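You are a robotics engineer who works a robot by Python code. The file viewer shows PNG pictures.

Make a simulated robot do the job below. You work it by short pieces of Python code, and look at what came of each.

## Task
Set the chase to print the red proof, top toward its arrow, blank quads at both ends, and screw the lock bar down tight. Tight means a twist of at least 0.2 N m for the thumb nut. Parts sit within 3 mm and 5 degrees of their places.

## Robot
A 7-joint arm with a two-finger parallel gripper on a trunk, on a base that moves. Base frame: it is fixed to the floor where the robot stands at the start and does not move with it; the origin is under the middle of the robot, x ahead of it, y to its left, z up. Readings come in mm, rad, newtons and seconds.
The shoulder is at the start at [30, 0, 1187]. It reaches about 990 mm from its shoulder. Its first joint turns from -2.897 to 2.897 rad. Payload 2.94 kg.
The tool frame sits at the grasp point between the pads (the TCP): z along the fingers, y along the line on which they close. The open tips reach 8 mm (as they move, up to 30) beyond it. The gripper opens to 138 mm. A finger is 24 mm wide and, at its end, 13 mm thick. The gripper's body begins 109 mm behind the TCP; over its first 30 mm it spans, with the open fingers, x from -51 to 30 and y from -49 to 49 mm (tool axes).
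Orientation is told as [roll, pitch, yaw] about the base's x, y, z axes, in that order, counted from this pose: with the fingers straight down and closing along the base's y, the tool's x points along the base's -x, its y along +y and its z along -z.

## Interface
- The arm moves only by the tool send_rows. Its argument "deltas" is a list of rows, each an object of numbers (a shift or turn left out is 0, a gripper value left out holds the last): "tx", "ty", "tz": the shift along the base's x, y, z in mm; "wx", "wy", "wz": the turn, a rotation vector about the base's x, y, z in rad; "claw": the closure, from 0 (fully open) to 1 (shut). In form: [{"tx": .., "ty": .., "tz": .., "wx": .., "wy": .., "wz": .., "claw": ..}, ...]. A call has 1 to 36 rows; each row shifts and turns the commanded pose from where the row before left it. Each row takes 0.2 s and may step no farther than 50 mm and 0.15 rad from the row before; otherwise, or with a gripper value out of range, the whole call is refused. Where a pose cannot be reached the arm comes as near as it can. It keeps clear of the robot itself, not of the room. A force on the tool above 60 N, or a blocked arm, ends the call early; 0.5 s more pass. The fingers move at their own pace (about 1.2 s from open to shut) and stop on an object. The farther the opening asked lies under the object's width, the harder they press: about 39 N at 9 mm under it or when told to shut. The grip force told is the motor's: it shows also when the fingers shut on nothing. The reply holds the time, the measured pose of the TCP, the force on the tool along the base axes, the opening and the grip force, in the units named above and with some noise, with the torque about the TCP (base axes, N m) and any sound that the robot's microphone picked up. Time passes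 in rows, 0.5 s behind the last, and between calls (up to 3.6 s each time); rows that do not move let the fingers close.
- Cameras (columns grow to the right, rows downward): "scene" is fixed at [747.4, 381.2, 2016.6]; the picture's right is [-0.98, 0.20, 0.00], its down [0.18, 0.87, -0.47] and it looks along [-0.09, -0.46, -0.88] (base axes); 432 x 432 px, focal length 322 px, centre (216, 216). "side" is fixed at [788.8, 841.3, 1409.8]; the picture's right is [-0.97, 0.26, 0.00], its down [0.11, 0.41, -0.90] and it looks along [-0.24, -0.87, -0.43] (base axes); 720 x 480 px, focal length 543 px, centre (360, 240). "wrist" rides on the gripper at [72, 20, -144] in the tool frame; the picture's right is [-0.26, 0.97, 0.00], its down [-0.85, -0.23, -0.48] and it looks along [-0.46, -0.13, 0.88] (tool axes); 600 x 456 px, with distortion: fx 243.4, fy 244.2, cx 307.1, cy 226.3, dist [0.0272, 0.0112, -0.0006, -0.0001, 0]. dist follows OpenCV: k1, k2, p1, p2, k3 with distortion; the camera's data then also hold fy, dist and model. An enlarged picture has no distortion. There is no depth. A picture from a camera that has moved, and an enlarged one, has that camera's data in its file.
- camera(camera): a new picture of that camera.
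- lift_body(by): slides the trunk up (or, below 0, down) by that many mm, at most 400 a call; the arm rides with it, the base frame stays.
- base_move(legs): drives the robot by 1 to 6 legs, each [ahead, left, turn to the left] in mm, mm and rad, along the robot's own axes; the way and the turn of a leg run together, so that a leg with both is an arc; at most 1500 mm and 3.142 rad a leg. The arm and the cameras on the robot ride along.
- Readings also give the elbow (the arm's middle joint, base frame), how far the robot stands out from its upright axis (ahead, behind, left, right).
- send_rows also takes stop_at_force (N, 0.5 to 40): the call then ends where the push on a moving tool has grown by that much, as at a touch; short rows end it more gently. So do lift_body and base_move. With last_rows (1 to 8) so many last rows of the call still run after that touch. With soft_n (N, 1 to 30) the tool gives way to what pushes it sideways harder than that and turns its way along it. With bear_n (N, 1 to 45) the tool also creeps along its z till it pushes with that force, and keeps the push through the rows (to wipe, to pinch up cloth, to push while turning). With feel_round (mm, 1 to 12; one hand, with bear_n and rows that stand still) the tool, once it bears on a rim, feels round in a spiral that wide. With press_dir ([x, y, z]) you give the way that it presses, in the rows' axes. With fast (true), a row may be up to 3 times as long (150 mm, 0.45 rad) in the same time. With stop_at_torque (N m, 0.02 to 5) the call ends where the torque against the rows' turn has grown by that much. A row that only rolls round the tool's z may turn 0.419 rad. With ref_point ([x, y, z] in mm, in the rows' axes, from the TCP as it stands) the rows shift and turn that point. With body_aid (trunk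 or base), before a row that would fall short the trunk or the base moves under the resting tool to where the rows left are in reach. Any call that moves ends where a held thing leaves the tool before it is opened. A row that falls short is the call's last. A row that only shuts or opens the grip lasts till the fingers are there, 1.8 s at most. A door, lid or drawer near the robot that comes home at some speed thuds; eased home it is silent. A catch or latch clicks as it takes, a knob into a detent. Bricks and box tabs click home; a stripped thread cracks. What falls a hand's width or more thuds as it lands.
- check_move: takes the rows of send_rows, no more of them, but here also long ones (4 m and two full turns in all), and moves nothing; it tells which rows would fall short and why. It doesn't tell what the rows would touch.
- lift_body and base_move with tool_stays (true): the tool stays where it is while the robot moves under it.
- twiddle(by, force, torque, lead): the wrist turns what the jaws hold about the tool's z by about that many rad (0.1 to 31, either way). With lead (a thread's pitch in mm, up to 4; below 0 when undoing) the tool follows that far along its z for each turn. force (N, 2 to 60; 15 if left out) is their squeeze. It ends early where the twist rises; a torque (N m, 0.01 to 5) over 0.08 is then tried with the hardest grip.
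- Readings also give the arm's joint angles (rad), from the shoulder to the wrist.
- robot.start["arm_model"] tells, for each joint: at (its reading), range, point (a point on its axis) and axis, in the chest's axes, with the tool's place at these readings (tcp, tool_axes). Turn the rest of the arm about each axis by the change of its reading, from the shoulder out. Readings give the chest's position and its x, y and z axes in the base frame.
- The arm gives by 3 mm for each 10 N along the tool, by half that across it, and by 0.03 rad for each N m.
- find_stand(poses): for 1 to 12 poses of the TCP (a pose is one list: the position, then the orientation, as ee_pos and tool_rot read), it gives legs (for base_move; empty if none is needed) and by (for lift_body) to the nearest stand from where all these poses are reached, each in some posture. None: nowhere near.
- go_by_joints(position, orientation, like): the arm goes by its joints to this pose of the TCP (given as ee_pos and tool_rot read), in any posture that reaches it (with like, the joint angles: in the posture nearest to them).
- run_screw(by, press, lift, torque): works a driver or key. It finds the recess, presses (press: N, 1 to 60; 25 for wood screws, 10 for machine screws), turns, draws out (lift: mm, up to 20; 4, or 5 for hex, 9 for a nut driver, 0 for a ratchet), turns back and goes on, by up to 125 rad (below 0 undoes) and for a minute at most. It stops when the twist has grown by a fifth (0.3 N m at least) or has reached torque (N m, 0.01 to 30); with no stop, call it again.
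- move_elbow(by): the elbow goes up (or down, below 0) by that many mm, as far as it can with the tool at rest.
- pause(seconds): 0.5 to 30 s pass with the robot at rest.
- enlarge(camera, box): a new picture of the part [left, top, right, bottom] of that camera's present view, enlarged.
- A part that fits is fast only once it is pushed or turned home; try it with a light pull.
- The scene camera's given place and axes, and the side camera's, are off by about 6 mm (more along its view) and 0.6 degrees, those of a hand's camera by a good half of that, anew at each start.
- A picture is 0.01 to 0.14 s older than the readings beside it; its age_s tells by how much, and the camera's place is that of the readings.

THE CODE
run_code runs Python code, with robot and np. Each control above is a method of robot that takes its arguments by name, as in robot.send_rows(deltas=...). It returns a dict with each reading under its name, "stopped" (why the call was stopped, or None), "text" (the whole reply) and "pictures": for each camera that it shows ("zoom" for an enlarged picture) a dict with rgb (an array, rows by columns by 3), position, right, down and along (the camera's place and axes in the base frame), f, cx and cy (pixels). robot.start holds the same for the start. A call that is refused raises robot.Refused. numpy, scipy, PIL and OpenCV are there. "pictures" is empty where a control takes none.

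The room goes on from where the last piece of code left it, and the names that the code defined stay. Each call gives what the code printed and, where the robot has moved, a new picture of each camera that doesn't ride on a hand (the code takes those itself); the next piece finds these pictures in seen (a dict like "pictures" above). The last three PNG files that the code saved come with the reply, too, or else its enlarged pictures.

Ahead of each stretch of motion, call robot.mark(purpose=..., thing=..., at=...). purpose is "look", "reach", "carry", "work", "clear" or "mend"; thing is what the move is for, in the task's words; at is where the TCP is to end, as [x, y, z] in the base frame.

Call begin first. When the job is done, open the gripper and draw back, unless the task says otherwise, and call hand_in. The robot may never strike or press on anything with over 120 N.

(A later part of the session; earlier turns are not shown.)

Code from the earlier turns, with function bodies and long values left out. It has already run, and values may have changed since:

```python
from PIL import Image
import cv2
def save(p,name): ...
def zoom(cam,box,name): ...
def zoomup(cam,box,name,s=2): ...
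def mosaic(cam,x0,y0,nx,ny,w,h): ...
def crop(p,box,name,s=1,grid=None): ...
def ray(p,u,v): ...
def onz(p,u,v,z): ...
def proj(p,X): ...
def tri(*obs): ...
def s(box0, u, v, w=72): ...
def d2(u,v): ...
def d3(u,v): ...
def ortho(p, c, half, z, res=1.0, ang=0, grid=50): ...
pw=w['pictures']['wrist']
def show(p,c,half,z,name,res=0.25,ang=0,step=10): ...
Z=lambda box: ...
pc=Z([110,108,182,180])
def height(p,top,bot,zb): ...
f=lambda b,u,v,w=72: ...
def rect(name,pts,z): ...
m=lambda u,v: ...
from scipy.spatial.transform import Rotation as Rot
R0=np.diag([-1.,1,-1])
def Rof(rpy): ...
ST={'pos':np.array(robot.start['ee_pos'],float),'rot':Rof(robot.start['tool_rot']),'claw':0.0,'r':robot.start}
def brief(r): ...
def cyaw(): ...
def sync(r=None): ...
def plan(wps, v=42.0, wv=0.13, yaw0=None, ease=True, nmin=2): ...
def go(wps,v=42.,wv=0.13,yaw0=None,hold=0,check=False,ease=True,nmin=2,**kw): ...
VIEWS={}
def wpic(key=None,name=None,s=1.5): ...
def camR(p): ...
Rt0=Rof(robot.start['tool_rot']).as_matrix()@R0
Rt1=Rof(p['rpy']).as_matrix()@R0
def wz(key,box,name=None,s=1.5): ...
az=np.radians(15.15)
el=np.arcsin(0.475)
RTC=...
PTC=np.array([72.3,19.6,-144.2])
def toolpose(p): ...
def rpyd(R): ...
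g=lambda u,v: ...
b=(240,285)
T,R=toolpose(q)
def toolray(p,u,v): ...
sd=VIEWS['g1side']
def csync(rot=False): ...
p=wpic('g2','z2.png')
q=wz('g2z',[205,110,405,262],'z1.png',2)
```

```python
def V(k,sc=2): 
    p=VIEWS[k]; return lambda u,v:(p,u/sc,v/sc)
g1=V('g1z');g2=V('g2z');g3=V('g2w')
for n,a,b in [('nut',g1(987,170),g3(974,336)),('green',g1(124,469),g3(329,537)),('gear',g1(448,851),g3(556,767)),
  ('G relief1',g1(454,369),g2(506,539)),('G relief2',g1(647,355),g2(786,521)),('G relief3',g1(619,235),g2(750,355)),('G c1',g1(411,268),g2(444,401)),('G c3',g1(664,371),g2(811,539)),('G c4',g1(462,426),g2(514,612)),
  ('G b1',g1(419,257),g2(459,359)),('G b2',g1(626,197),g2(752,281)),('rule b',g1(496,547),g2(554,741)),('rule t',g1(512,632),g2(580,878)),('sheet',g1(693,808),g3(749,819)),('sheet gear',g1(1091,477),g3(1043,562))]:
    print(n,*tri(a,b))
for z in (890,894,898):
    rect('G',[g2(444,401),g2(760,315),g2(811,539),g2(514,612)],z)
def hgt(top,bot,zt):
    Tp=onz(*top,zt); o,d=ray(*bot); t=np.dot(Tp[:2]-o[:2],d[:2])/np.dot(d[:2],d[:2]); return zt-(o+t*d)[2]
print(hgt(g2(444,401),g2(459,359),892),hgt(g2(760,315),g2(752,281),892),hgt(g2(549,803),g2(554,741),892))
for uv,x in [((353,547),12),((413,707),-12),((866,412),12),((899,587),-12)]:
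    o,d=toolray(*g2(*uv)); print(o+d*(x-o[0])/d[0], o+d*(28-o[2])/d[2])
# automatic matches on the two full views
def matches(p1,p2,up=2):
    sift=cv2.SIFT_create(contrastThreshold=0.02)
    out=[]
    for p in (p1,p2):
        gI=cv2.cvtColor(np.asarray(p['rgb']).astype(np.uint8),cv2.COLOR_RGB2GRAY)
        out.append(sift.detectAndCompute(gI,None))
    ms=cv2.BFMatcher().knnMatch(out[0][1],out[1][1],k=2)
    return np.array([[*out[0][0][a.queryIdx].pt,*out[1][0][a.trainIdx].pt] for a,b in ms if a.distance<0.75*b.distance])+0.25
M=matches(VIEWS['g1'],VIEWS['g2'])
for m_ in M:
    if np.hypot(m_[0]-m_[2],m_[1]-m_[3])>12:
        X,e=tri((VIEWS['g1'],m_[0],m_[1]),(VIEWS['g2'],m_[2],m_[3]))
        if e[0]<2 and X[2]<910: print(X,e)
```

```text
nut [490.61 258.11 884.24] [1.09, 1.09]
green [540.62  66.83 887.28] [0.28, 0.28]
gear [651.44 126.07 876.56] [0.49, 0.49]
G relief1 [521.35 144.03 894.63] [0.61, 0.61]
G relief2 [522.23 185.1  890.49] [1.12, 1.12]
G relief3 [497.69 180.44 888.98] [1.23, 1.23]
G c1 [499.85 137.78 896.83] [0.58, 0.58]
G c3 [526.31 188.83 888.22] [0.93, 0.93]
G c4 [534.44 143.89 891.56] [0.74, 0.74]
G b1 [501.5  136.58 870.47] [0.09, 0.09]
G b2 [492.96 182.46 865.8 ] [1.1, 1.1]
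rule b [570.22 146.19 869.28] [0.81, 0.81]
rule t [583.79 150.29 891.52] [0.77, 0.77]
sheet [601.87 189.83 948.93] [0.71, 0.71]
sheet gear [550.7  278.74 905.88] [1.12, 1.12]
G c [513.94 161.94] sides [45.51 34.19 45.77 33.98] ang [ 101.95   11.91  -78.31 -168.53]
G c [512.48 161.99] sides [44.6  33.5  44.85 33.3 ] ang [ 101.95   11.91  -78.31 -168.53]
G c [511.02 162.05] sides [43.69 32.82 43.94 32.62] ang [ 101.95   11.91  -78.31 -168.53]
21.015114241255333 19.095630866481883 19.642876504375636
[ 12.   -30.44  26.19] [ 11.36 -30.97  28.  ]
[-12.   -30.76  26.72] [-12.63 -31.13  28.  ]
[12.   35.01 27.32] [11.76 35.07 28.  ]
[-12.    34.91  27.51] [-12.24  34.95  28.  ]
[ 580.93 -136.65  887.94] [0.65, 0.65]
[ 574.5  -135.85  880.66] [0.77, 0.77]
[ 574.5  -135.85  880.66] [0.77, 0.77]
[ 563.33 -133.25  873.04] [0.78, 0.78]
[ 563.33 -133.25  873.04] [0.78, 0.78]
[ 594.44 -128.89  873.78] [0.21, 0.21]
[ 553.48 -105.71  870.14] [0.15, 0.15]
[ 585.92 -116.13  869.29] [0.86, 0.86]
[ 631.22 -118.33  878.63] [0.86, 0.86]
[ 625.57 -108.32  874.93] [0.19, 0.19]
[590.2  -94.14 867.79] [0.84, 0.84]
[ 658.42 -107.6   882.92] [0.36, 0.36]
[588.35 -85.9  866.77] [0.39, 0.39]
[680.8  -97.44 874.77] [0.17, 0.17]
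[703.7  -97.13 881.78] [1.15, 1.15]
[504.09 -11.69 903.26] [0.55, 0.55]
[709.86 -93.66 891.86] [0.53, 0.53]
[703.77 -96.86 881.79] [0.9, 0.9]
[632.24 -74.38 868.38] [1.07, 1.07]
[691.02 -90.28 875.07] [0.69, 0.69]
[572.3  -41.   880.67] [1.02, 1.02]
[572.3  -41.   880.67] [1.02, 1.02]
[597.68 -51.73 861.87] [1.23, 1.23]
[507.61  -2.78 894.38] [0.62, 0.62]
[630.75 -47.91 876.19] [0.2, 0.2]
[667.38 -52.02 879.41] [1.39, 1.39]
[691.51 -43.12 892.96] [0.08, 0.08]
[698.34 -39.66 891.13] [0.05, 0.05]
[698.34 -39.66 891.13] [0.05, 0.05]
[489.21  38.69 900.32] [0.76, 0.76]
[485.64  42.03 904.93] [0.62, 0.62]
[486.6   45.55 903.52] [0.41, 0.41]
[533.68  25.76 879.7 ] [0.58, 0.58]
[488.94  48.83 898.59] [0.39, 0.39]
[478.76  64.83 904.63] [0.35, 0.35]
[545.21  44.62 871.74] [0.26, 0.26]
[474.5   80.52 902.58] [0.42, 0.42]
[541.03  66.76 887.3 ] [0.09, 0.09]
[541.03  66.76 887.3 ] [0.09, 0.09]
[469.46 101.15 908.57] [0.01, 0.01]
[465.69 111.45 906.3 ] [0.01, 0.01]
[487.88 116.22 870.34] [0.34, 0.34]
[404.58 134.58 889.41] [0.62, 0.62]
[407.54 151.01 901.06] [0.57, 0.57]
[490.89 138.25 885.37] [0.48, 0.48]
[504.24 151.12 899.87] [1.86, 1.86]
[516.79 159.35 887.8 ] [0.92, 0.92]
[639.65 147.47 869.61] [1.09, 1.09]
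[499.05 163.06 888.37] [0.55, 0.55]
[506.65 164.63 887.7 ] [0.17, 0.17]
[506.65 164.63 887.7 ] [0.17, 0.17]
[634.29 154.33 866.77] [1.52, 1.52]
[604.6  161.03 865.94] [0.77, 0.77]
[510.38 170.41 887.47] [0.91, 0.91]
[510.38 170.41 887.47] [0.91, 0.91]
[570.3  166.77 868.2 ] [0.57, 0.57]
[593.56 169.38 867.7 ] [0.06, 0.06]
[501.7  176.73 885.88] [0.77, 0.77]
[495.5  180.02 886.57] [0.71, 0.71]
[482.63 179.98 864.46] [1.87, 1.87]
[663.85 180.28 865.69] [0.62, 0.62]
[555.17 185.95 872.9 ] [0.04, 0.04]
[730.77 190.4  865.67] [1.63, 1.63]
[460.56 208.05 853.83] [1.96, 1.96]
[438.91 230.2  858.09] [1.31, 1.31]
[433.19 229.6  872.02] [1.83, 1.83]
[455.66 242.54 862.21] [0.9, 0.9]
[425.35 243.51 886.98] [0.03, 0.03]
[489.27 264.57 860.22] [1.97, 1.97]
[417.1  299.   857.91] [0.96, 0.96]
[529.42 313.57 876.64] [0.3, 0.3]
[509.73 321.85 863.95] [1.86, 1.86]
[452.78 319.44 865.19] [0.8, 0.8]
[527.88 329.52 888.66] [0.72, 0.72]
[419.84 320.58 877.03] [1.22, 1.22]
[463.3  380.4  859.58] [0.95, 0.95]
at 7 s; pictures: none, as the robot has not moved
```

```python
F0=np.array([0,2.1,28.7])
def tipnow():
    p=robot.camera(camera='wrist')['pictures']['wrist']; T,R=toolpose(p)
    print('  tip',T+R@F0,rpyd(R)); return T+R@F0,rpyd(R),T,R
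def tipgo(wps,**kw):
    # waypoints given for the finger-tip midpoint, true yaw; converted relative to present camera pose
    tip,e,T,R=tipnow(); ST['pos']=T.copy()
    y0=kw.pop('yaw0',None)
    ya=e[2] if y0 is None else y0+((e[2]-y0+180)%360-180)
    dy=(cyaw()-ya+180)%360-180
    W=[]
    for x,y,z,yw,c in wps:
        Rz=Rot.from_euler('z',np.radians(yw-ya)).as_matrix()
        W.append((*(np.array([x,y,z])-Rz@R@F0),yw+dy,c))
    r=go(W,yaw0=ya+dy,**kw)
    if r: tipnow()
    return r
def mark(purpose,thing,tip): robot.mark(purpose=purpose,thing=thing,at=[round(float(tip[0]),1),round(float(tip[1]),1),round(float(tip[2])+29,1)])
def cl(w): return 1-w/138.2
tipgo([(514.1,161.9,881.5,11.7,cl(62))],v=18,hold=1)
q=wz('g3z',[235,140,385,254],'z1.png',1.5)
```

```text
tip [515.96 161.23 917.73] [-0.37 -0.17 11.62]
t 8.4 pos [513.4, 160.3, 913.5] rot [-0.29  0.23 11.63] F [0.3, 0.7, 8.3] M [-0.32, -0.05, 0.0] w 61.6 g 1.0 stop None
   q [-0.16  0.73  0.22  1.74 -0.23  0.7   0.3 ] base [2.1, 1.8, 0.003] chest [-0.4, -0.2, 1186.7] cmd [514.41 160.01 910.21]
    ["joints allow a turn about the tool's z of: [3.665, -3.84]"]
  tip [511.39 162.99 884.45] [-0.32  0.11 11.6 ]
at 8 s; pictures: scene, side, z1.png
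```

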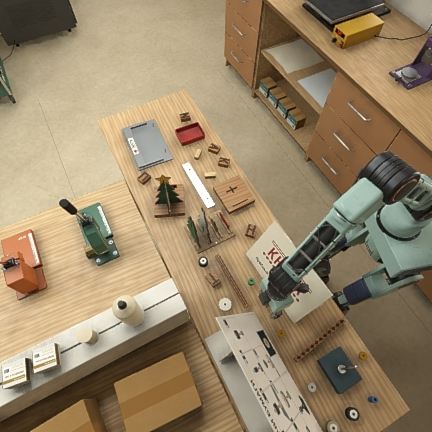

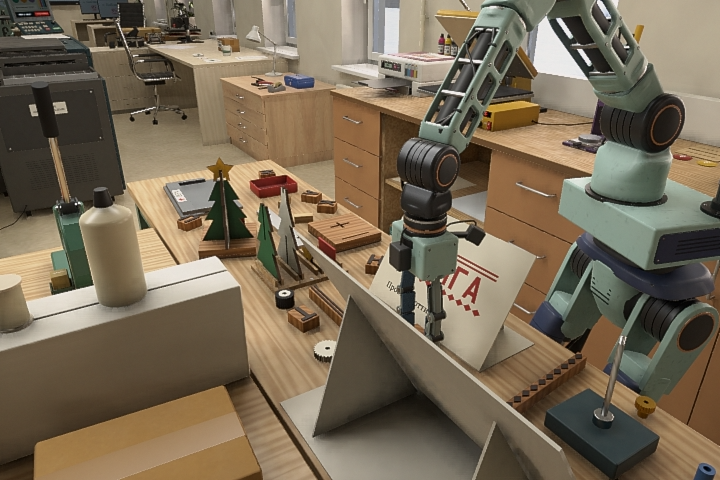

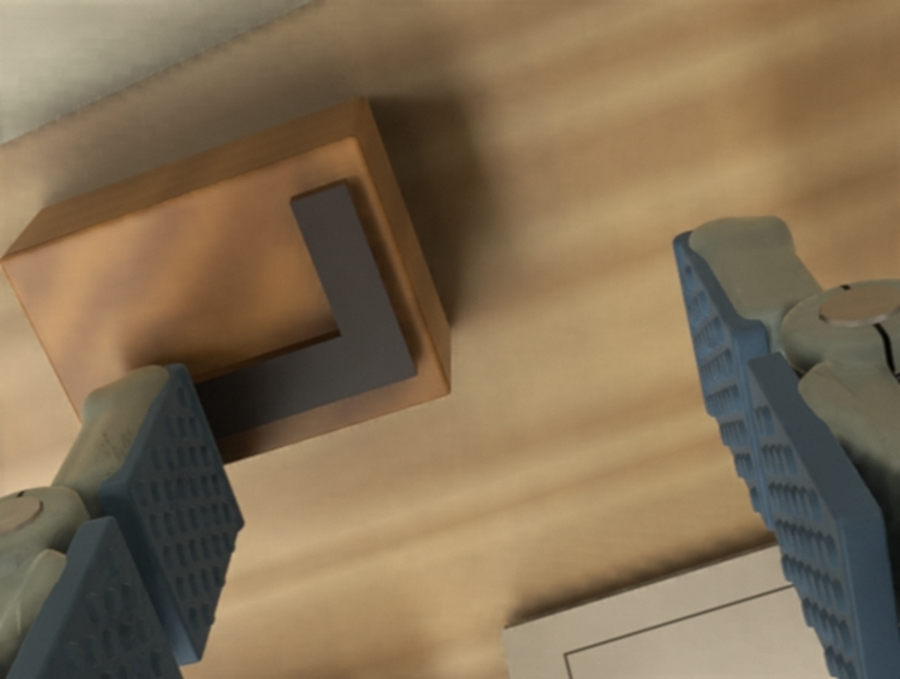

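```python
tipnow()
p=wpic('g3','z1.png')
q=VIEWS['g3z']; g=V('g3z',1.5)
print(q['position'],p['position'])
print('sheet corner now',onz(*g(503,628),872),'before',onz(*g2(678,685),872))
rect('G',[g(0,262),g(357,136),g(449,394),g(105,493)],889.5)
zoomup('scene',[240,275,312,347],'z2.png',2)
zoomup('side',[350,220,530,340],'z3.png',1.0.__int__())
```

```text
tip [511.39 162.99 884.45] [-0.32  0.11 11.6 ]
[ 437.2  166.6 1057.4] [ 437.2  166.6 1057.4]
sheet corner now [556.98 168.72 872.  ] before [559.   167.48 872.  ]
G c [500.15 136.46] sides [45.68 33.89 46.74 32.49] ang [ 105.75   14.89  -76.01 -166.98]
at 8 s; pictures: z1.png, z2.png, z3.png
```

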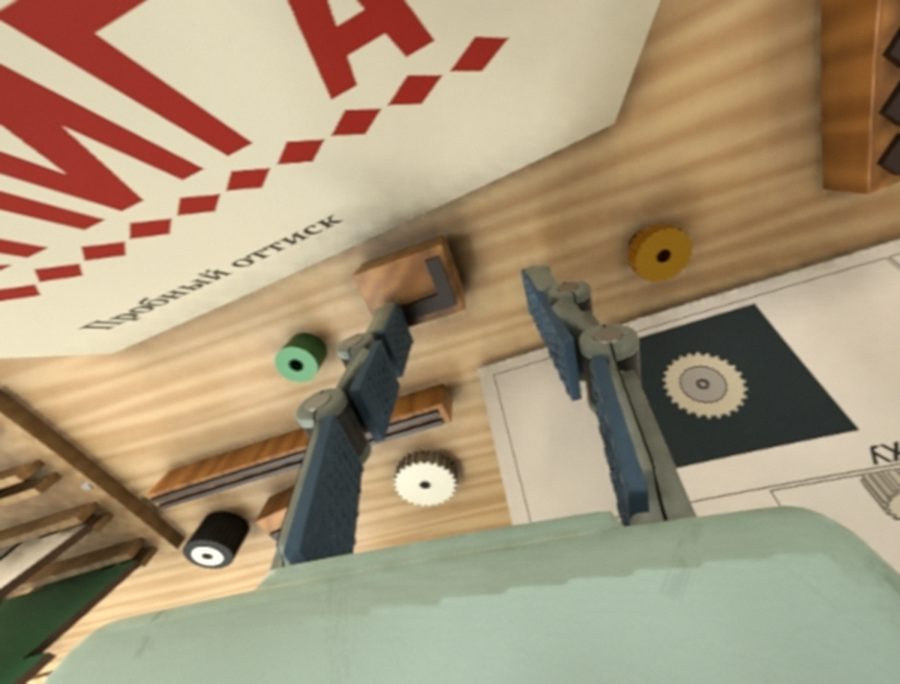

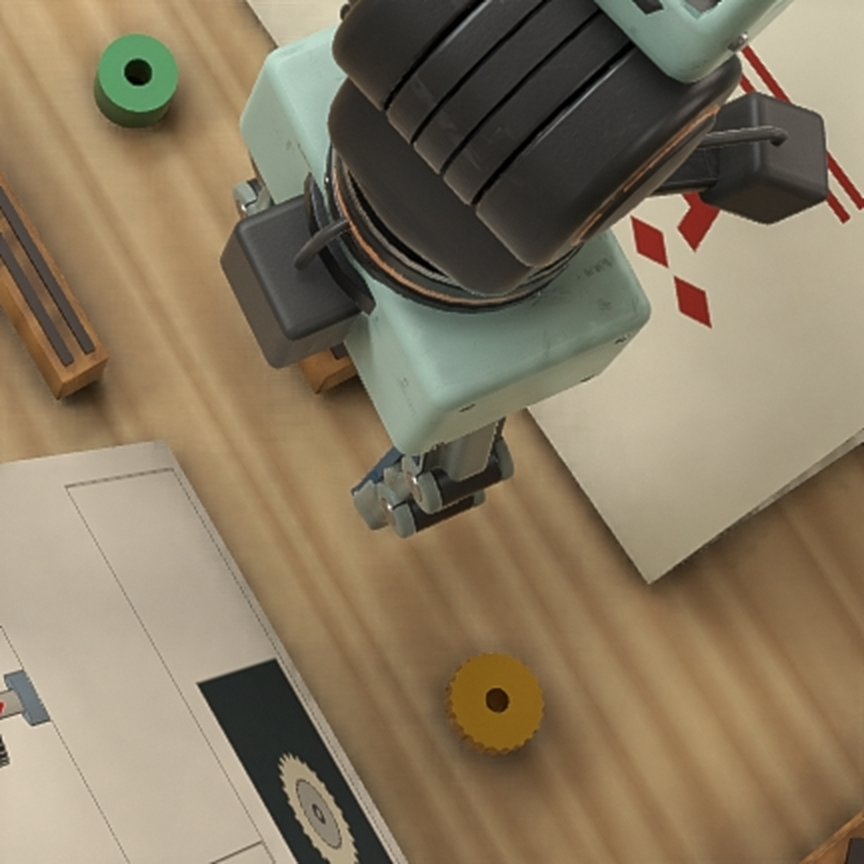

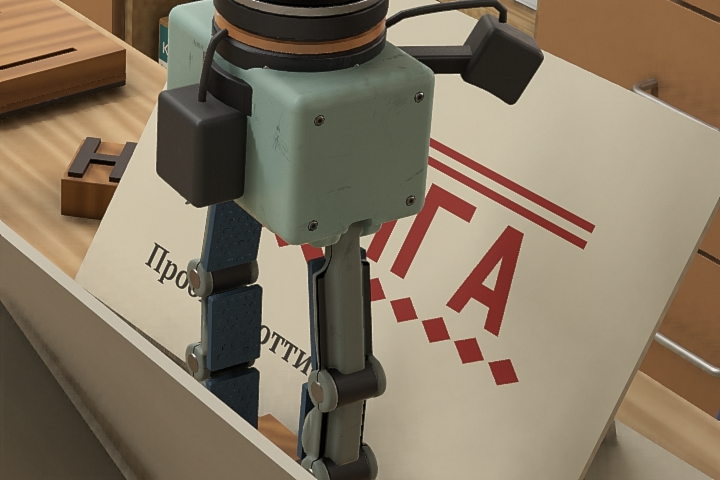

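```python
ZT=864.5
a,b_,c=[onz(*g(*uv),884.5) for uv in [(0,262),(357,136),(449,394)]]
cen=(a+c)/2; print(cen,np.linalg.norm(a-b_),np.linalg.norm(c-b_))
mark('mend','sort Г',[cen[0],cen[1],876.5])
tipgo([(511.4,163,897,11.7,cl(64)),(cen[0],cen[1],899,15.4,cl(66)),(cen[0],cen[1],892,15.4,cl(66))],v=18,hold=1)
q=wz('g4z',[235,140,385,254],'z1.png',1.5)
```

```text
[502.31 135.92 884.5 ] 47.04183415312387 34.89971761055329
  tip [511.39 162.99 884.45] [-0.32  0.11 11.6 ]
t 9.9 pos [504.1, 132.1, 918.5] rot [-0.17  0.06 15.18] F [0.6, -0.5, 0.2] M [-0.01, 0.03, 0.03] w 64.8 g 0.1 stop None
   q [-0.09  0.69  0.23  1.81 -0.24  0.67  0.2 ] base [2.1, 1.8, 0.003] chest [-0.1, 0.8, 1185.8] cmd [502.88 134.06 920.71]
    ["joints allow a turn about the tool's z of: [3.84, -3.84]"]
  tip [502.83 135.8  890.71] [-0.23 -0.03 15.19]
at 10 s; pictures: scene, side, z1.png
```

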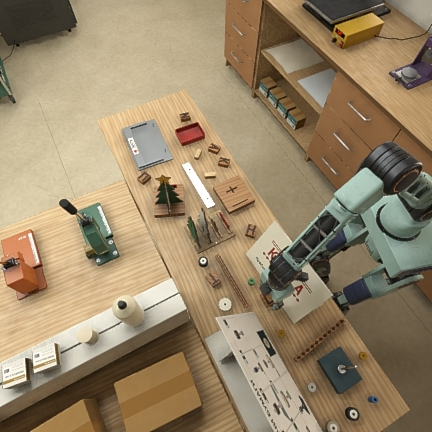

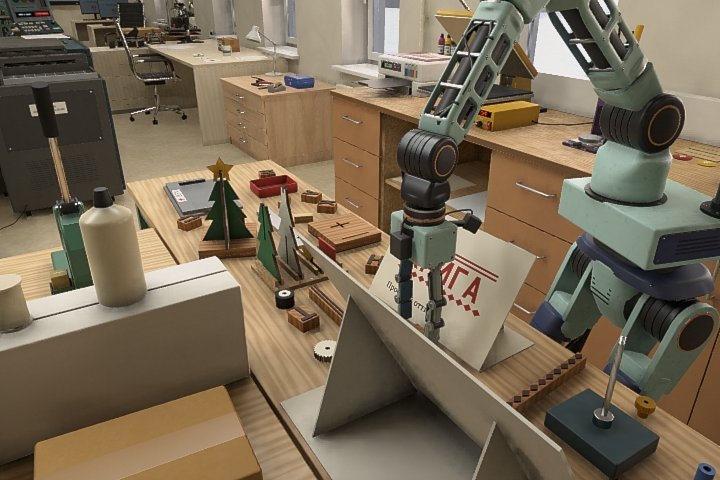

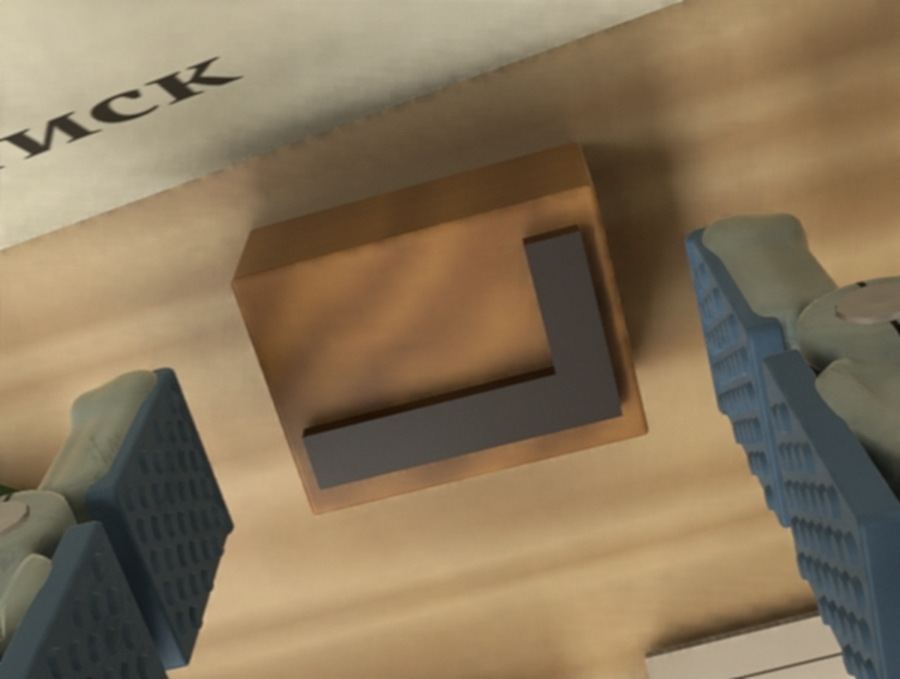

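```python
from scipy.optimize import least_squares
from scipy import ndimage as ndi
def fitedges(p,model,x0,ranges=(14,7,4,3),step=1.5,prior=None,mask=None,minG=1.0,sig=1.2):
    # model(x)-> list of (A,B) 3D segments
    I=ndi.gaussian_filter(np.asarray(p['rgb']).astype(np.float32),(sig,sig,0)); H,W=I.shape[:2]
    x=np.array(x0,float)
    for rg in ranges:
        obs=[]
        for k,(A,B) in enumerate(model(x)):
            n=max(1,int(np.linalg.norm(B-A)/step)); ts=(np.arange(n)+0.5)/n
            if n>6: ts=ts[1:-1]
            P=proj(p,A+ts[:,None]*(B-A)); d=proj(p,B)-proj(p,A); d/=np.linalg.norm(d); nn=np.array([-d[1],d[0]])
            o=np.arange(-rg-1,rg+1.01,0.25)
            for t,uv in zip(ts,P):
                if not(rg+3<uv[0]<W-rg-3 and rg+3<uv[1]<H-rg-3): continue
                if mask is not None and mask[int(uv[1]),int(uv[0])]: continue
                pr=0
                for a_ in (-2,0,2):
                    Q=uv+o[:,None]*nn+a_*d-0.5
                    pr=pr+np.stack([ndi.map_coordinates(I[...,c],[Q[:,1],Q[:,0]],order=1) for c in range(3)],1)/3
                gq=np.linalg.norm(pr[8:]-pr[:-8],axis=1)/2; oo=o[4:-4]
                j=np.argmax(gq*np.exp(-0.5*(oo/rg)**2*0.6))
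                while 0<j<len(oo)-1 and max(gq[j-1],gq[j+1])>gq[j]: j+= 1 if gq[j+1]>gq[j-1] else -1
                if 0<j<len(oo)-1 and gq[j]>minG: obs.append((k,t,uv+oo[j]*nn,nn))
        K=np.array([o_[0] for o_ in obs]);Tt=np.array([o_[1] for o_ in obs]);U=np.array([o_[2] for o_ in obs]);N=np.array([o_[3] for o_ in obs])
        def res(y):
            sg=np.array(model(y)); X=sg[K,0]+Tt[:,None]*(sg[K,1]-sg[K,0])
            r_=((proj(p,X)-U)*N).sum(1)
            return np.r_[r_,prior(y)] if prior else r_
        so=least_squares(res,x,loss='soft_l1' if rg>5 else 'cauchy',f_scale=0.8); x=so.x
    rr=so.fun[:len(obs)]
    return x,dict(n=len(obs),inl=round(float((np.abs(rr)<1.2).mean()),2),med=round(float(np.median(np.abs(rr))),2))
def draw(p,segs,name,s=1.5,col=(0,255,0),box=None):
    im=cv2.resize(np.asarray(p['rgb']).astype(np.uint8),None,fx=s,fy=s,interpolation=cv2.INTER_CUBIC)
    for A,B in segs:
        n=max(1,int(np.linalg.norm(B-A)/1.5))
        for uv in proj(p,A+np.linspace(0,1,n+1)[:,None]*(B-A))*s:
            u_,v_=int(uv[0]),int(uv[1])
            if 0<=u_<im.shape[1] and 0<=v_<im.shape[0]: cv2.circle(im,(u_,v_),1,col,-1)
    if box: im=im[int(box[1]*s):int(box[3]*s),int(box[0]*s):int(box[2]*s)]
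    Image.fromarray(im).save(name)
def boxsegs(p,c,ang,L,W,H,R=None,sides=True):
    # c: centre of top face; L along ang
    a=np.radians(ang); e1=np.array([np.cos(a),np.sin(a),0]); e2=np.array([-np.sin(a),np.cos(a),0]); e3=np.array([0,0,1.])
    if R is not None: e1,e2,e3=R@e1,R@e2,R@e3
    c=np.asarray(c,float); C=[c+e1*L/2*i+e2*W/2*j for i,j in [(1,1),(-1,1),(-1,-1),(1,-1)]]
    sg=[(C[i],C[(i+1)%4]) for i in range(4)]
    if sides is True: sides=[i for i,n in enumerate([e2,-e1,-e2,e1]) if np.dot(np.array(p['position'])-C[i],n)>25]
    for i in (sides or []): sg.append((C[i]-e3*H,C[(i+1)%4]-e3*H))
    return sg,sides
def fitbox(p,c,ang,L,W,H,free='',name=None,ranges=(14,7,4,3),s=1.5,mask=None):
    _,sides=boxsegs(p,c,ang,L,W,H)
    base=dict(z=c[2],L=L,W=W,H=H); keys=list(free)
    def model(x):
        d=dict(base); d.update(zip(keys,x[3:])); return boxsegs(p,[x[0],x[1],d['z']],x[2],d['L'],d['W'],d['H'],sides=sides)[0]
    x,info=fitedges(p,model,[c[0],c[1],ang]+[base[k] for k in keys],ranges,mask=mask)
    print('  box',x,keys,info)
    if name: draw(p,model(x),name,s)
    return x
g=V('g4z',1.5)
c=rect('G',[g(232,283),g(591,183),g(649,432),g(316,516)],884.5)
x=fitbox(VIEWS['g4z'],[*c,884.5],105.4,47,35,20,'LWH','z1.png')
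mark('reach','sort Г',[x[0],x[1],876.5])
r=tipgo([(x[0],x[1],876.5,x[2]-90,cl(66))],v=8,stop_at_force=4)
if not r['stopped']:
    r=robot.send_rows(deltas=[dict(claw=cl(39)),dict(claw=cl(39))]); ST['claw']=cl(39); brief(r); tipnow()
q=wz('g5z',[235,150,385,264],'z2.png',1.5)
```

```text
G c [501.98 135.51] sides [47.26 35.41 47.35 35.35] ang [ 106.08   15.77  -74.   -164.37]
  box [502.29 134.82 105.57  46.38  35.55  21.68] ['L', 'W', 'H'] {'n': 122, 'inl': 0.99, 'med': 0.13}
  tip [502.83 135.8  890.71] [-0.23 -0.03 15.19]
t 11.0 pos [504.6, 134.0, 903.0] rot [-0.23  0.   15.7 ] F [-0.8, -0.1, -0.4] M [-0.01, 0.02, 0.01] w 64.8 g 0.0 stop None
   q [-0.1   0.72  0.23  1.81 -0.25  0.64  0.2 ] base [2.1, 1.8, 0.003] chest [0.1, 0.9, 1185.8] cmd [502.81 132.9  905.21]
    ["joints allow a turn about the tool's z of: [3.84, -3.84]"]
  tip [503.3  135.35 873.92] [-0.23  0.04 15.64]
t 11.9 pos [504.6, 134.0, 903.1] rot [-0.23  0.   15.7 ] F [0.3, 0.6, 0.8] M [-0.01, 0.03, 0.01] w 48.0 g 31.4 stop None
   q [-0.1   0.72  0.23  1.81 -0.25  0.65  0.2 ] base [2.1, 1.8, 0.003] chest [-0.0, 0.8, 1185.8] cmd [502.81 132.9  905.21]
    ['mean force: [0.14, -0.03, 0.06]', "joints allow a turn about the tool's z of: [3.84, -3.84]"]
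  tip [503.28 135.37 874.01] [-0.25  0.06 15.65]
at 12 s; pictures: scene, side, z1.png, z2.png
```

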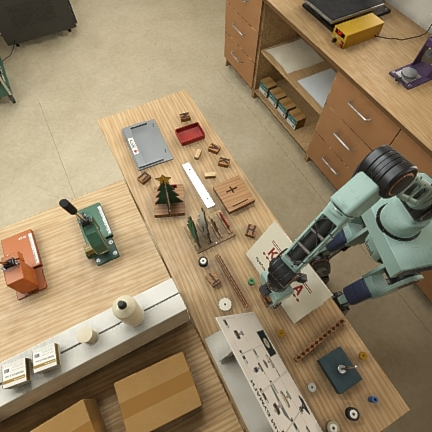

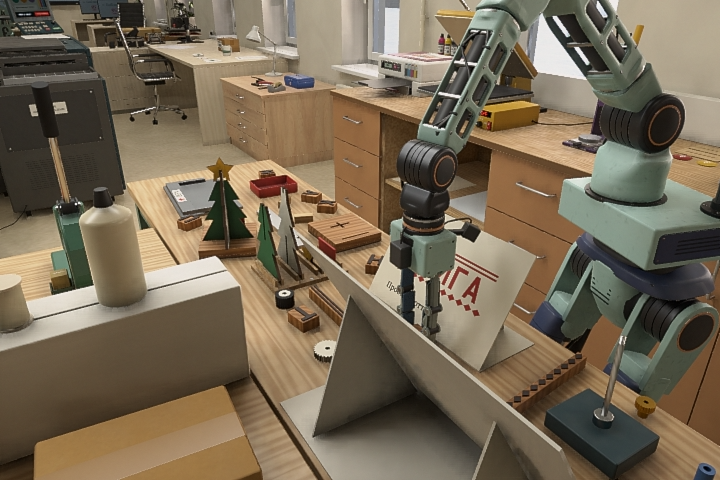

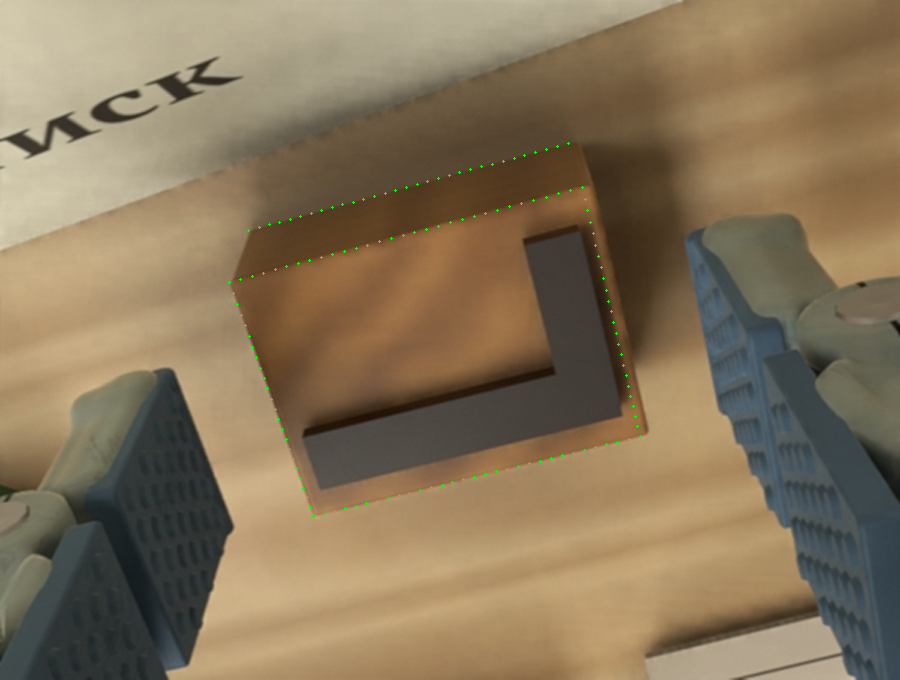

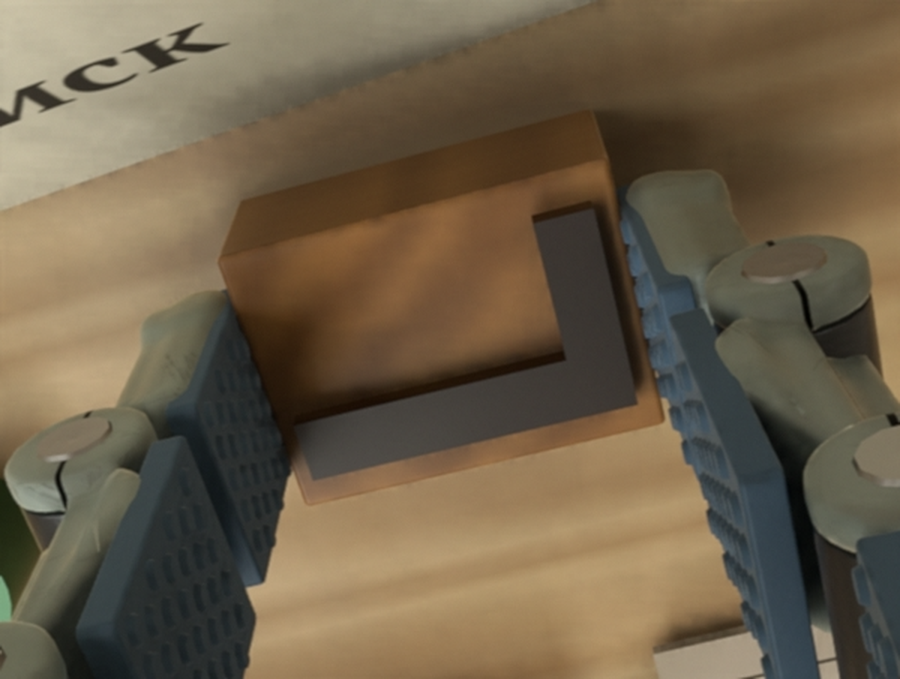

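```python
g=V('g5z',1.5)
for z in (884.5,882):
    c=rect('G',[g(220,262),g(607,156),g(664,424),g(306,505)],z)
x=fitbox(VIEWS['g5z'],[*c,882],105.6,48,36,22,'zH','z1.png',ranges=(4,3,2))
T,R=toolpose(VIEWS['g5z']); 
HELD=dict(c=R.T@(np.array([x[0],x[1],x[3]])-T),R=R.T@Rot.from_euler('z',np.radians(x[2])).as_matrix(),L=48,W=36,H=22)
print(HELD['c'])
for uv in [(258,250),(292,290),(345,270),(372,100),(425,70),(215,60),(120,135)]:
    X=onz(pw,*uv,0); print(uv,X, 'u,v',X[:2]@[0.9575,0.2885],X[:2]@[-0.2885,0.9575])
```

```text
G c [501.26 135.25] sides [46.77 35.44 46.75 34.37] ang [ 106.48   15.32  -74.84 -164.68]
G c [502.37 135.28] sides [47.49 35.99 47.47 34.9 ] ang [ 106.48   15.32  -74.84 -164.68]
  box [503.   135.2  105.73 880.79  21.65] ['z', 'H'] {'n': 130, 'inl': 0.95, 'med': 0.24}
[ 0.33  1.98 21.92]
(258, 250) [ 657.89 -965.86    0.  ] u,v 351.2828294318342 -1114.6142432123224
(292, 290) [1052.   -849.22    0.  ] u,v 762.2884485277553 -1116.6325363059584
(345, 270) [ 972.31 -439.87    0.  ] u,v 804.0852662233666 -701.6881319013465
(372, 100) [ -20.68 -116.71    0.  ] u,v -53.470443256155185 -105.7880739474639
(425, 70) [-74.46 131.95   0.  ] u,v -33.22357799983168 147.82622857830572
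(215, 60) [-362.9  -784.83    0.  ] u,v -573.8960695051037 -646.7764479371028
(120, 135) [ -192.07 -1393.58     0.  ] u,v -585.9516492230451 -1278.9454697423978
at 12 s; pictures: z1.png
```

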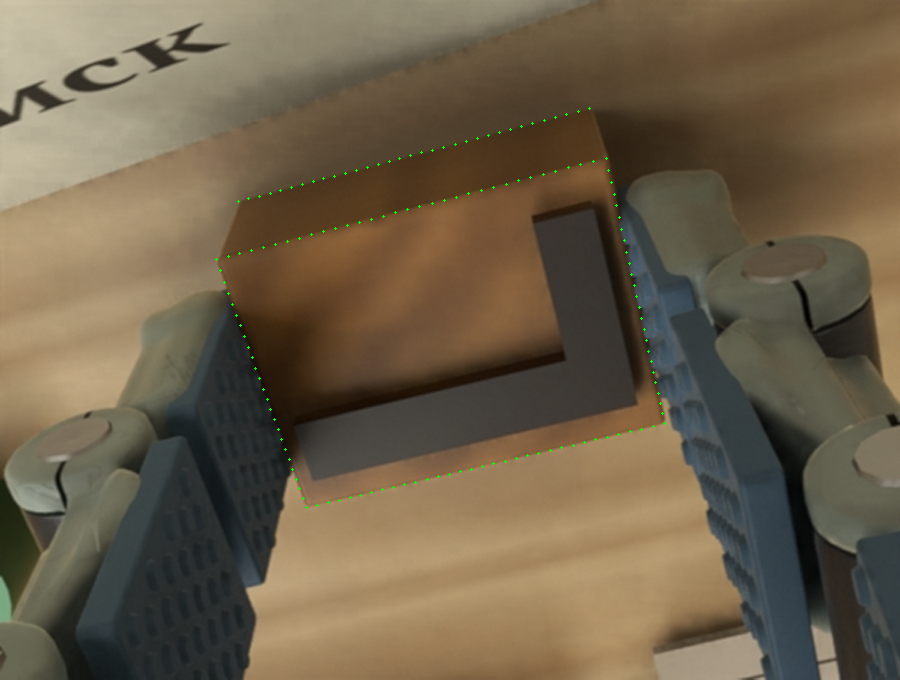

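```python
U=np.array([0.9575,0.2885]);Vv=np.array([-0.2885,0.9575])
def uv2xy(u,v): return u*U+v*Vv
def baseto(v,u=0.):
    bx,by,h=ST['r']['robot x, y, heading']; d=uv2xy(u,v)-np.array([bx,by])
    leg=[float(d[0]*np.cos(h)+d[1]*np.sin(h)),float(-d[0]*np.sin(h)+d[1]*np.cos(h)),0.]
    r=robot.base_move(legs=[leg]); h2=r['robot x, y, heading'][2]
    ST['rot']=Rot.from_euler('z',h2-h)*ST['rot']; ST['pos']=np.array(r['ee_pos']); brief(r)
    b=np.array(r['robot x, y, heading'][:2]); print('  base u,v',b@U,b@Vv); return r
mark('carry','sort Г',[835,-620,882])
tipgo([(508,136,960,10,cl(39)),(545,115,1065,-35,cl(39)),(597,65,1105,-76.9,cl(39))])
baseto(-720)
tipnow()
p=wpic('c1','z1.png')
```

```text
tip [503.28 135.37 874.01] [-0.25  0.06 15.65]
t 15.6 pos [595.3, 63.7, 1135.6] rot [  0.    -0.06 -76.72] F [-0.2, 0.6, -0.1] M [0.03, 0.0, 0.0] w 48.0 g 31.1 stop None
   q [-0.14  0.57 -0.05  1.28  0.03  1.29  1.44] base [2.1, 1.8, 0.003] chest [-0.1, 0.9, 1186.1] cmd [ 595.08   64.53 1133.71]
    ["joints allow a turn about the tool's z of: [1.745, -4.887]"]
  tip [ 597.42   64.62 1106.  ] [  0.02  -0.24 -76.78]
t 21.9 pos [797.8, -632.4, 1134.7] rot [  0.     0.06 -76.83] F [0.8, 0.2, 0.2] M [0.05, 0.0, 0.02] w 48.0 g 30.9 stop None
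   q [-0.14  0.57 -0.05  1.28  0.03  1.29  1.43] base [201.4, -695.3, 0.001] chest [202.5, -696.1, 1186.5] cmd [ 797.8 -632.4 1134.7]
  base u,v -7.753549999999952 -723.85365
  tip [ 800.03 -631.89 1105.49] [ -0.02  -0.07 -76.83]
at 22 s; pictures: scene, side, z1.png
```

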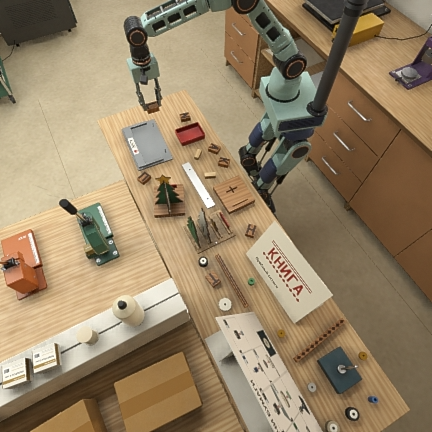

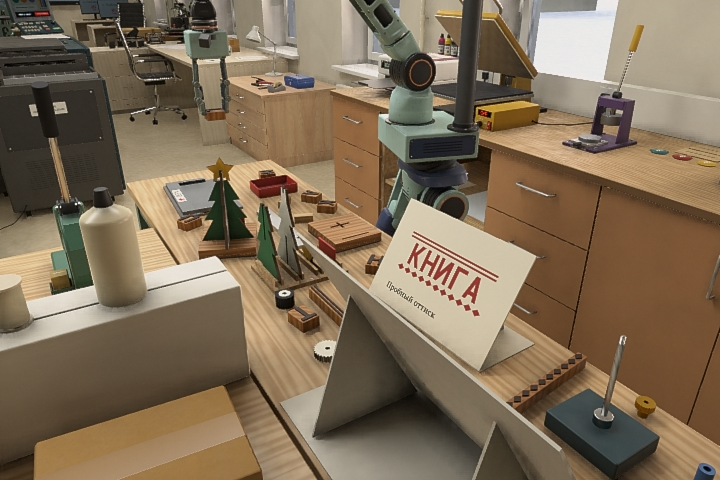

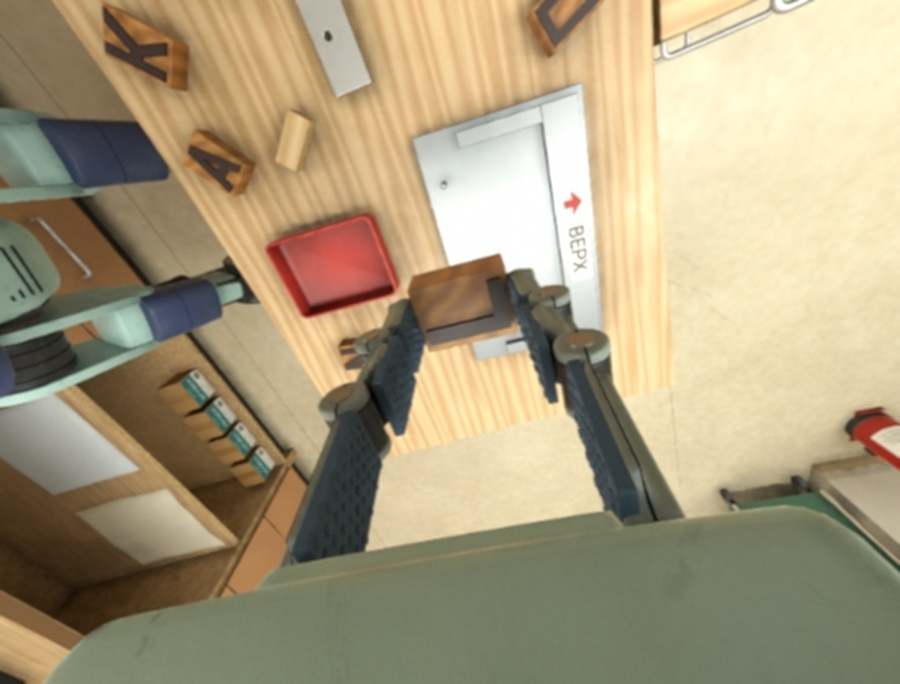

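```python
q=wz('c1z',[205,45,475,250],'z1.png',2)
q=wz('c1p',[50,0,290,182],'z2.png',1.5)
```

```text
at 22 s; pictures: z1.png, z2.png
```

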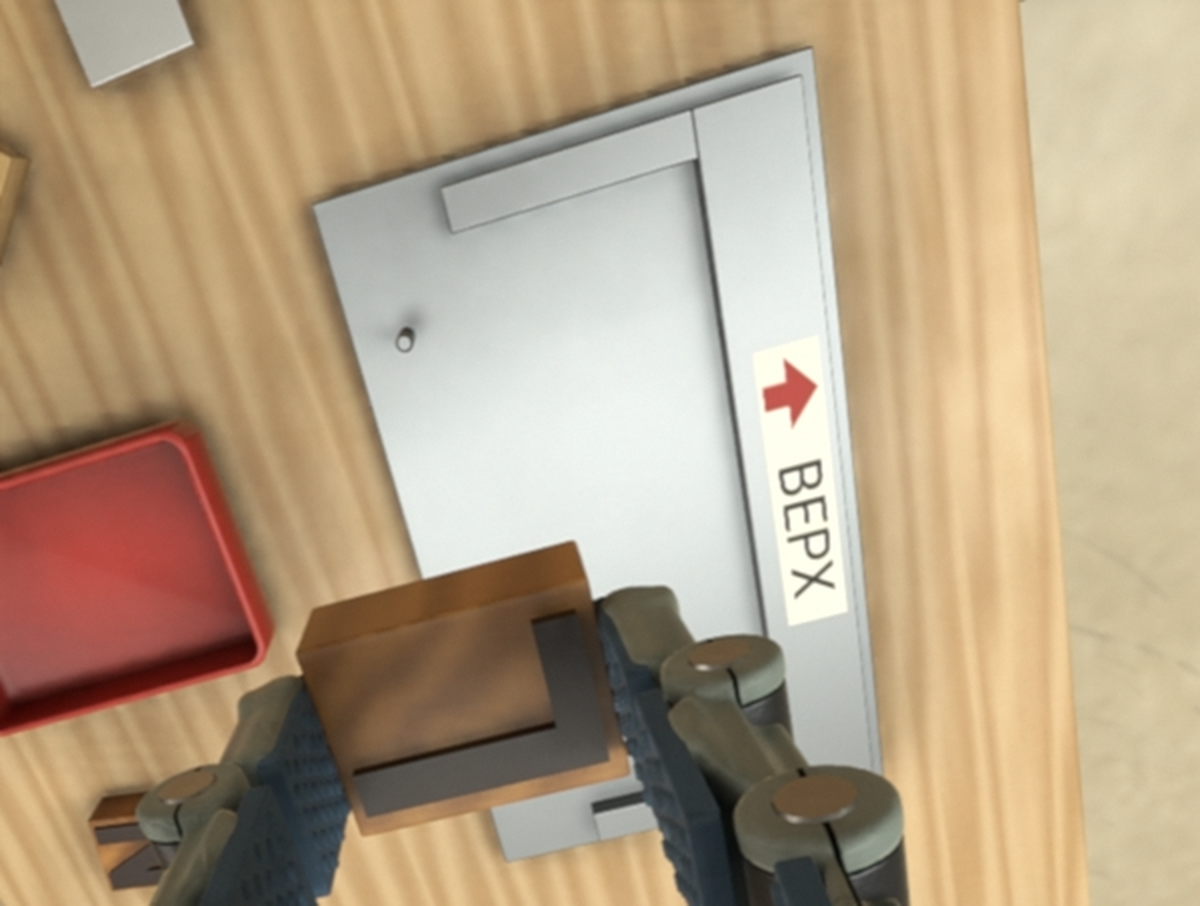

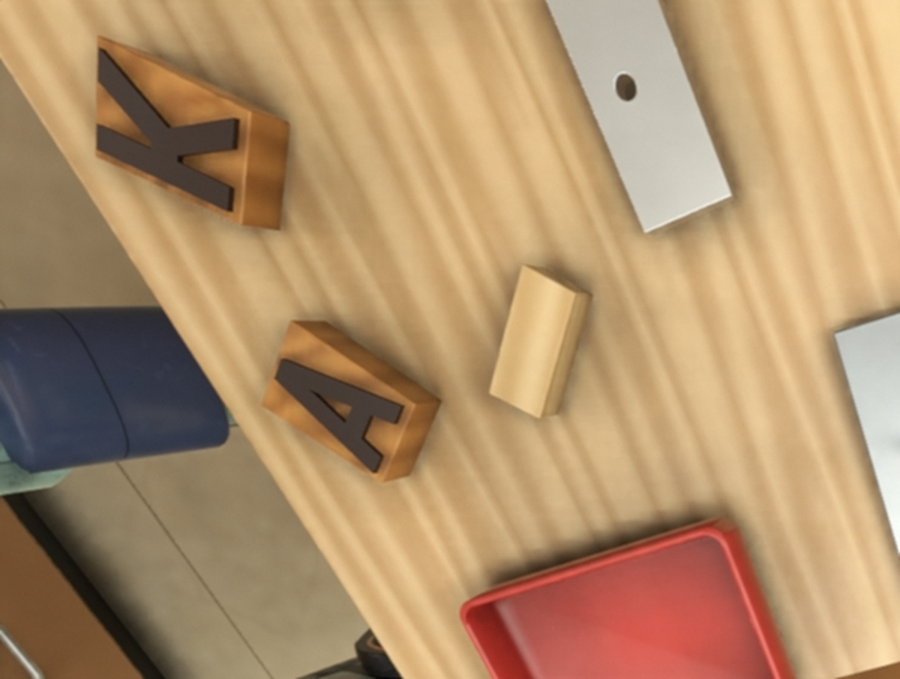

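```python
g=V('c1z')
for n,uv,z in [('plate BL',(313,206),868),('plate TL',(812,48),868),('plate BR',(507,861),868),('inner TL',(697,159),878),('rail end in',(453,232),878),('rail end out',(442,188),878),('head TL',(801,76),878),('Rrail end in',(593,814),878),('stud',(404,344),889),('lab1',(752,352),878),('lab3',(848,611),878)]:
    print(n,onz(*g(*uv),z))
# chase frame: a to the right (seen with top away), b toward the top; origin mid of head rail's inner edge, on the bed
DIM=dict(hw=110.1,sw=12.,sl=79.,head=34.,rh=10.,pw=128.,pt=40.,pb=-120.,lw=50.,l0=6.,l1=28.)
def CF(c,a,b,h=0.):
    t=np.radians(c[2]); return np.array([c[0]+a*np.sin(t)+b*np.cos(t),c[1]-a*np.cos(t)+b*np.sin(t),c[3]+h])
def toCF(c,X):
    t=np.radians(c[2]); d=np.asarray(X)-np.array([c[0],c[1],c[3]]); return np.array([d[0]*np.sin(t)-d[1]*np.cos(t),d[0]*np.cos(t)+d[1]*np.sin(t),d[2]])
def chasesegs(c,d,cam,inner=True):
    hw,sw,sl,hd,rh,pw_,pt,pb,lw,l0,l1=[d[k] for k in ('hw','sw','sl','head','rh','pw','pt','pb','lw','l0','l1')]
    o=hw+sw; L=[]
    L+=[((-lw,l0,rh),(lw,l0,rh)),((-lw,l1,rh),(lw,l1,rh)),((-lw,l0,rh),(-lw,l1,rh)),((lw,l0,rh),(lw,l1,rh))]
    L+=[((-pw_,pb,0),(pw_,pb,0)),((-pw_,pt,0),(pw_,pt,0)),((-o,hd,rh),(o,hd,rh))]
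    for s_ in (-1,1):
        far=abs(cam[0]-s_*pw_)/cam[2]>0.45 and (cam[0]-s_*pw_)*s_<0
        L+=[((s_*pw_,pb,0),(s_*pw_,-sl-6 if far else pt,0)),((s_*o,-sl,rh),(s_*o,hd,rh)),((s_*o,-sl,rh),(s_*hw,-sl,rh))]
        if inner:
            L+=[((s_*hw,-sl,rh),(s_*hw,0,rh))]
            if (s_*hw-cam[0])*s_/cam[2]>0.2: L+=[((s_*hw,-sl,0),(s_*hw,0,0))]
        if (cam[0]-s_*o)*s_/cam[2]>0.2: L+=[((s_*o,-sl,0),(s_*o,hd,0))]
    if inner:
        L+=[((-hw,0,rh),(hw,0,rh))]
        if -cam[1]/cam[2]>0.15: L+=[((-hw,0,0),(hw,0,0))]
    return [(CF(c,*A),CF(c,*B)) for A,B in L]
def fitchase(p,c0,keys=(),freez=False,name=None,ranges=(10,6,3,2),mask=None,s=1.5,inner=True):
    cam=toCF(c0,p['position'])
    def un(x):
        d=dict(DIM); d.update(zip(keys,x[4:])); return [x[0],x[1],x[2],x[3] if freez else c0[3]],d
    model=lambda x: chasesegs(*un(x),cam,inner)
    x,info=fitedges(p,model,list(c0)+[DIM[k] for k in keys],ranges,step=2.5,mask=mask,sig=0.8,prior=lambda y:[(y[3]-c0[3])*0.05])
    c,d=un(x); print('  chase',np.array(c),{k:round(d[k],2) for k in keys},info)
    if name: draw(p,model(x),name,s)
    return np.array(c),d
CS=np.array([863.25+39.3*0.974,-644.17+39.3*0.227,13.1,877.])
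CS,dS=fitchase(pc,CS,list(DIM),name='z1.png',s=2,ranges=(5,3,2,2))
```

```text
plate BL [ 753.36 -555.59  868.  ]
plate TL [ 912.64 -517.85  868.  ]
plate BR [ 814.12 -811.32  868.  ]
inner TL [ 877.07 -546.79  878.  ]
rail end in [ 799.26 -564.61  878.  ]
rail end out [ 796.2  -552.01  878.  ]
head TL [ 907.39 -525.85  878.  ]
Rrail end in [ 850.12 -783.25  878.  ]
stud [ 781.94 -596.69  889.  ]
lab1 [ 899.79 -604.42  878.  ]
lab3 [ 944.96 -697.89  878.  ]
  chase [ 903.11 -634.75   12.81  877.  ] {'hw': np.float64(109.91), 'sw': np.float64(12.97), 'sl': np.float64(79.69), 'head': np.float64(32.12), 'rh': np.float64(10.63), 'pw': np.float64(129.66), 'pt': np.float64(39.22), 'pb': np.float64(-121.4), 'lw': np.float64(50.57), 'l0': np.float64(7.14), 'l1': np.float64(29.2)} {'n': 758, 'inl': 1.0, 'med': 0.24}
at 22 s; pictures: z1.png
```

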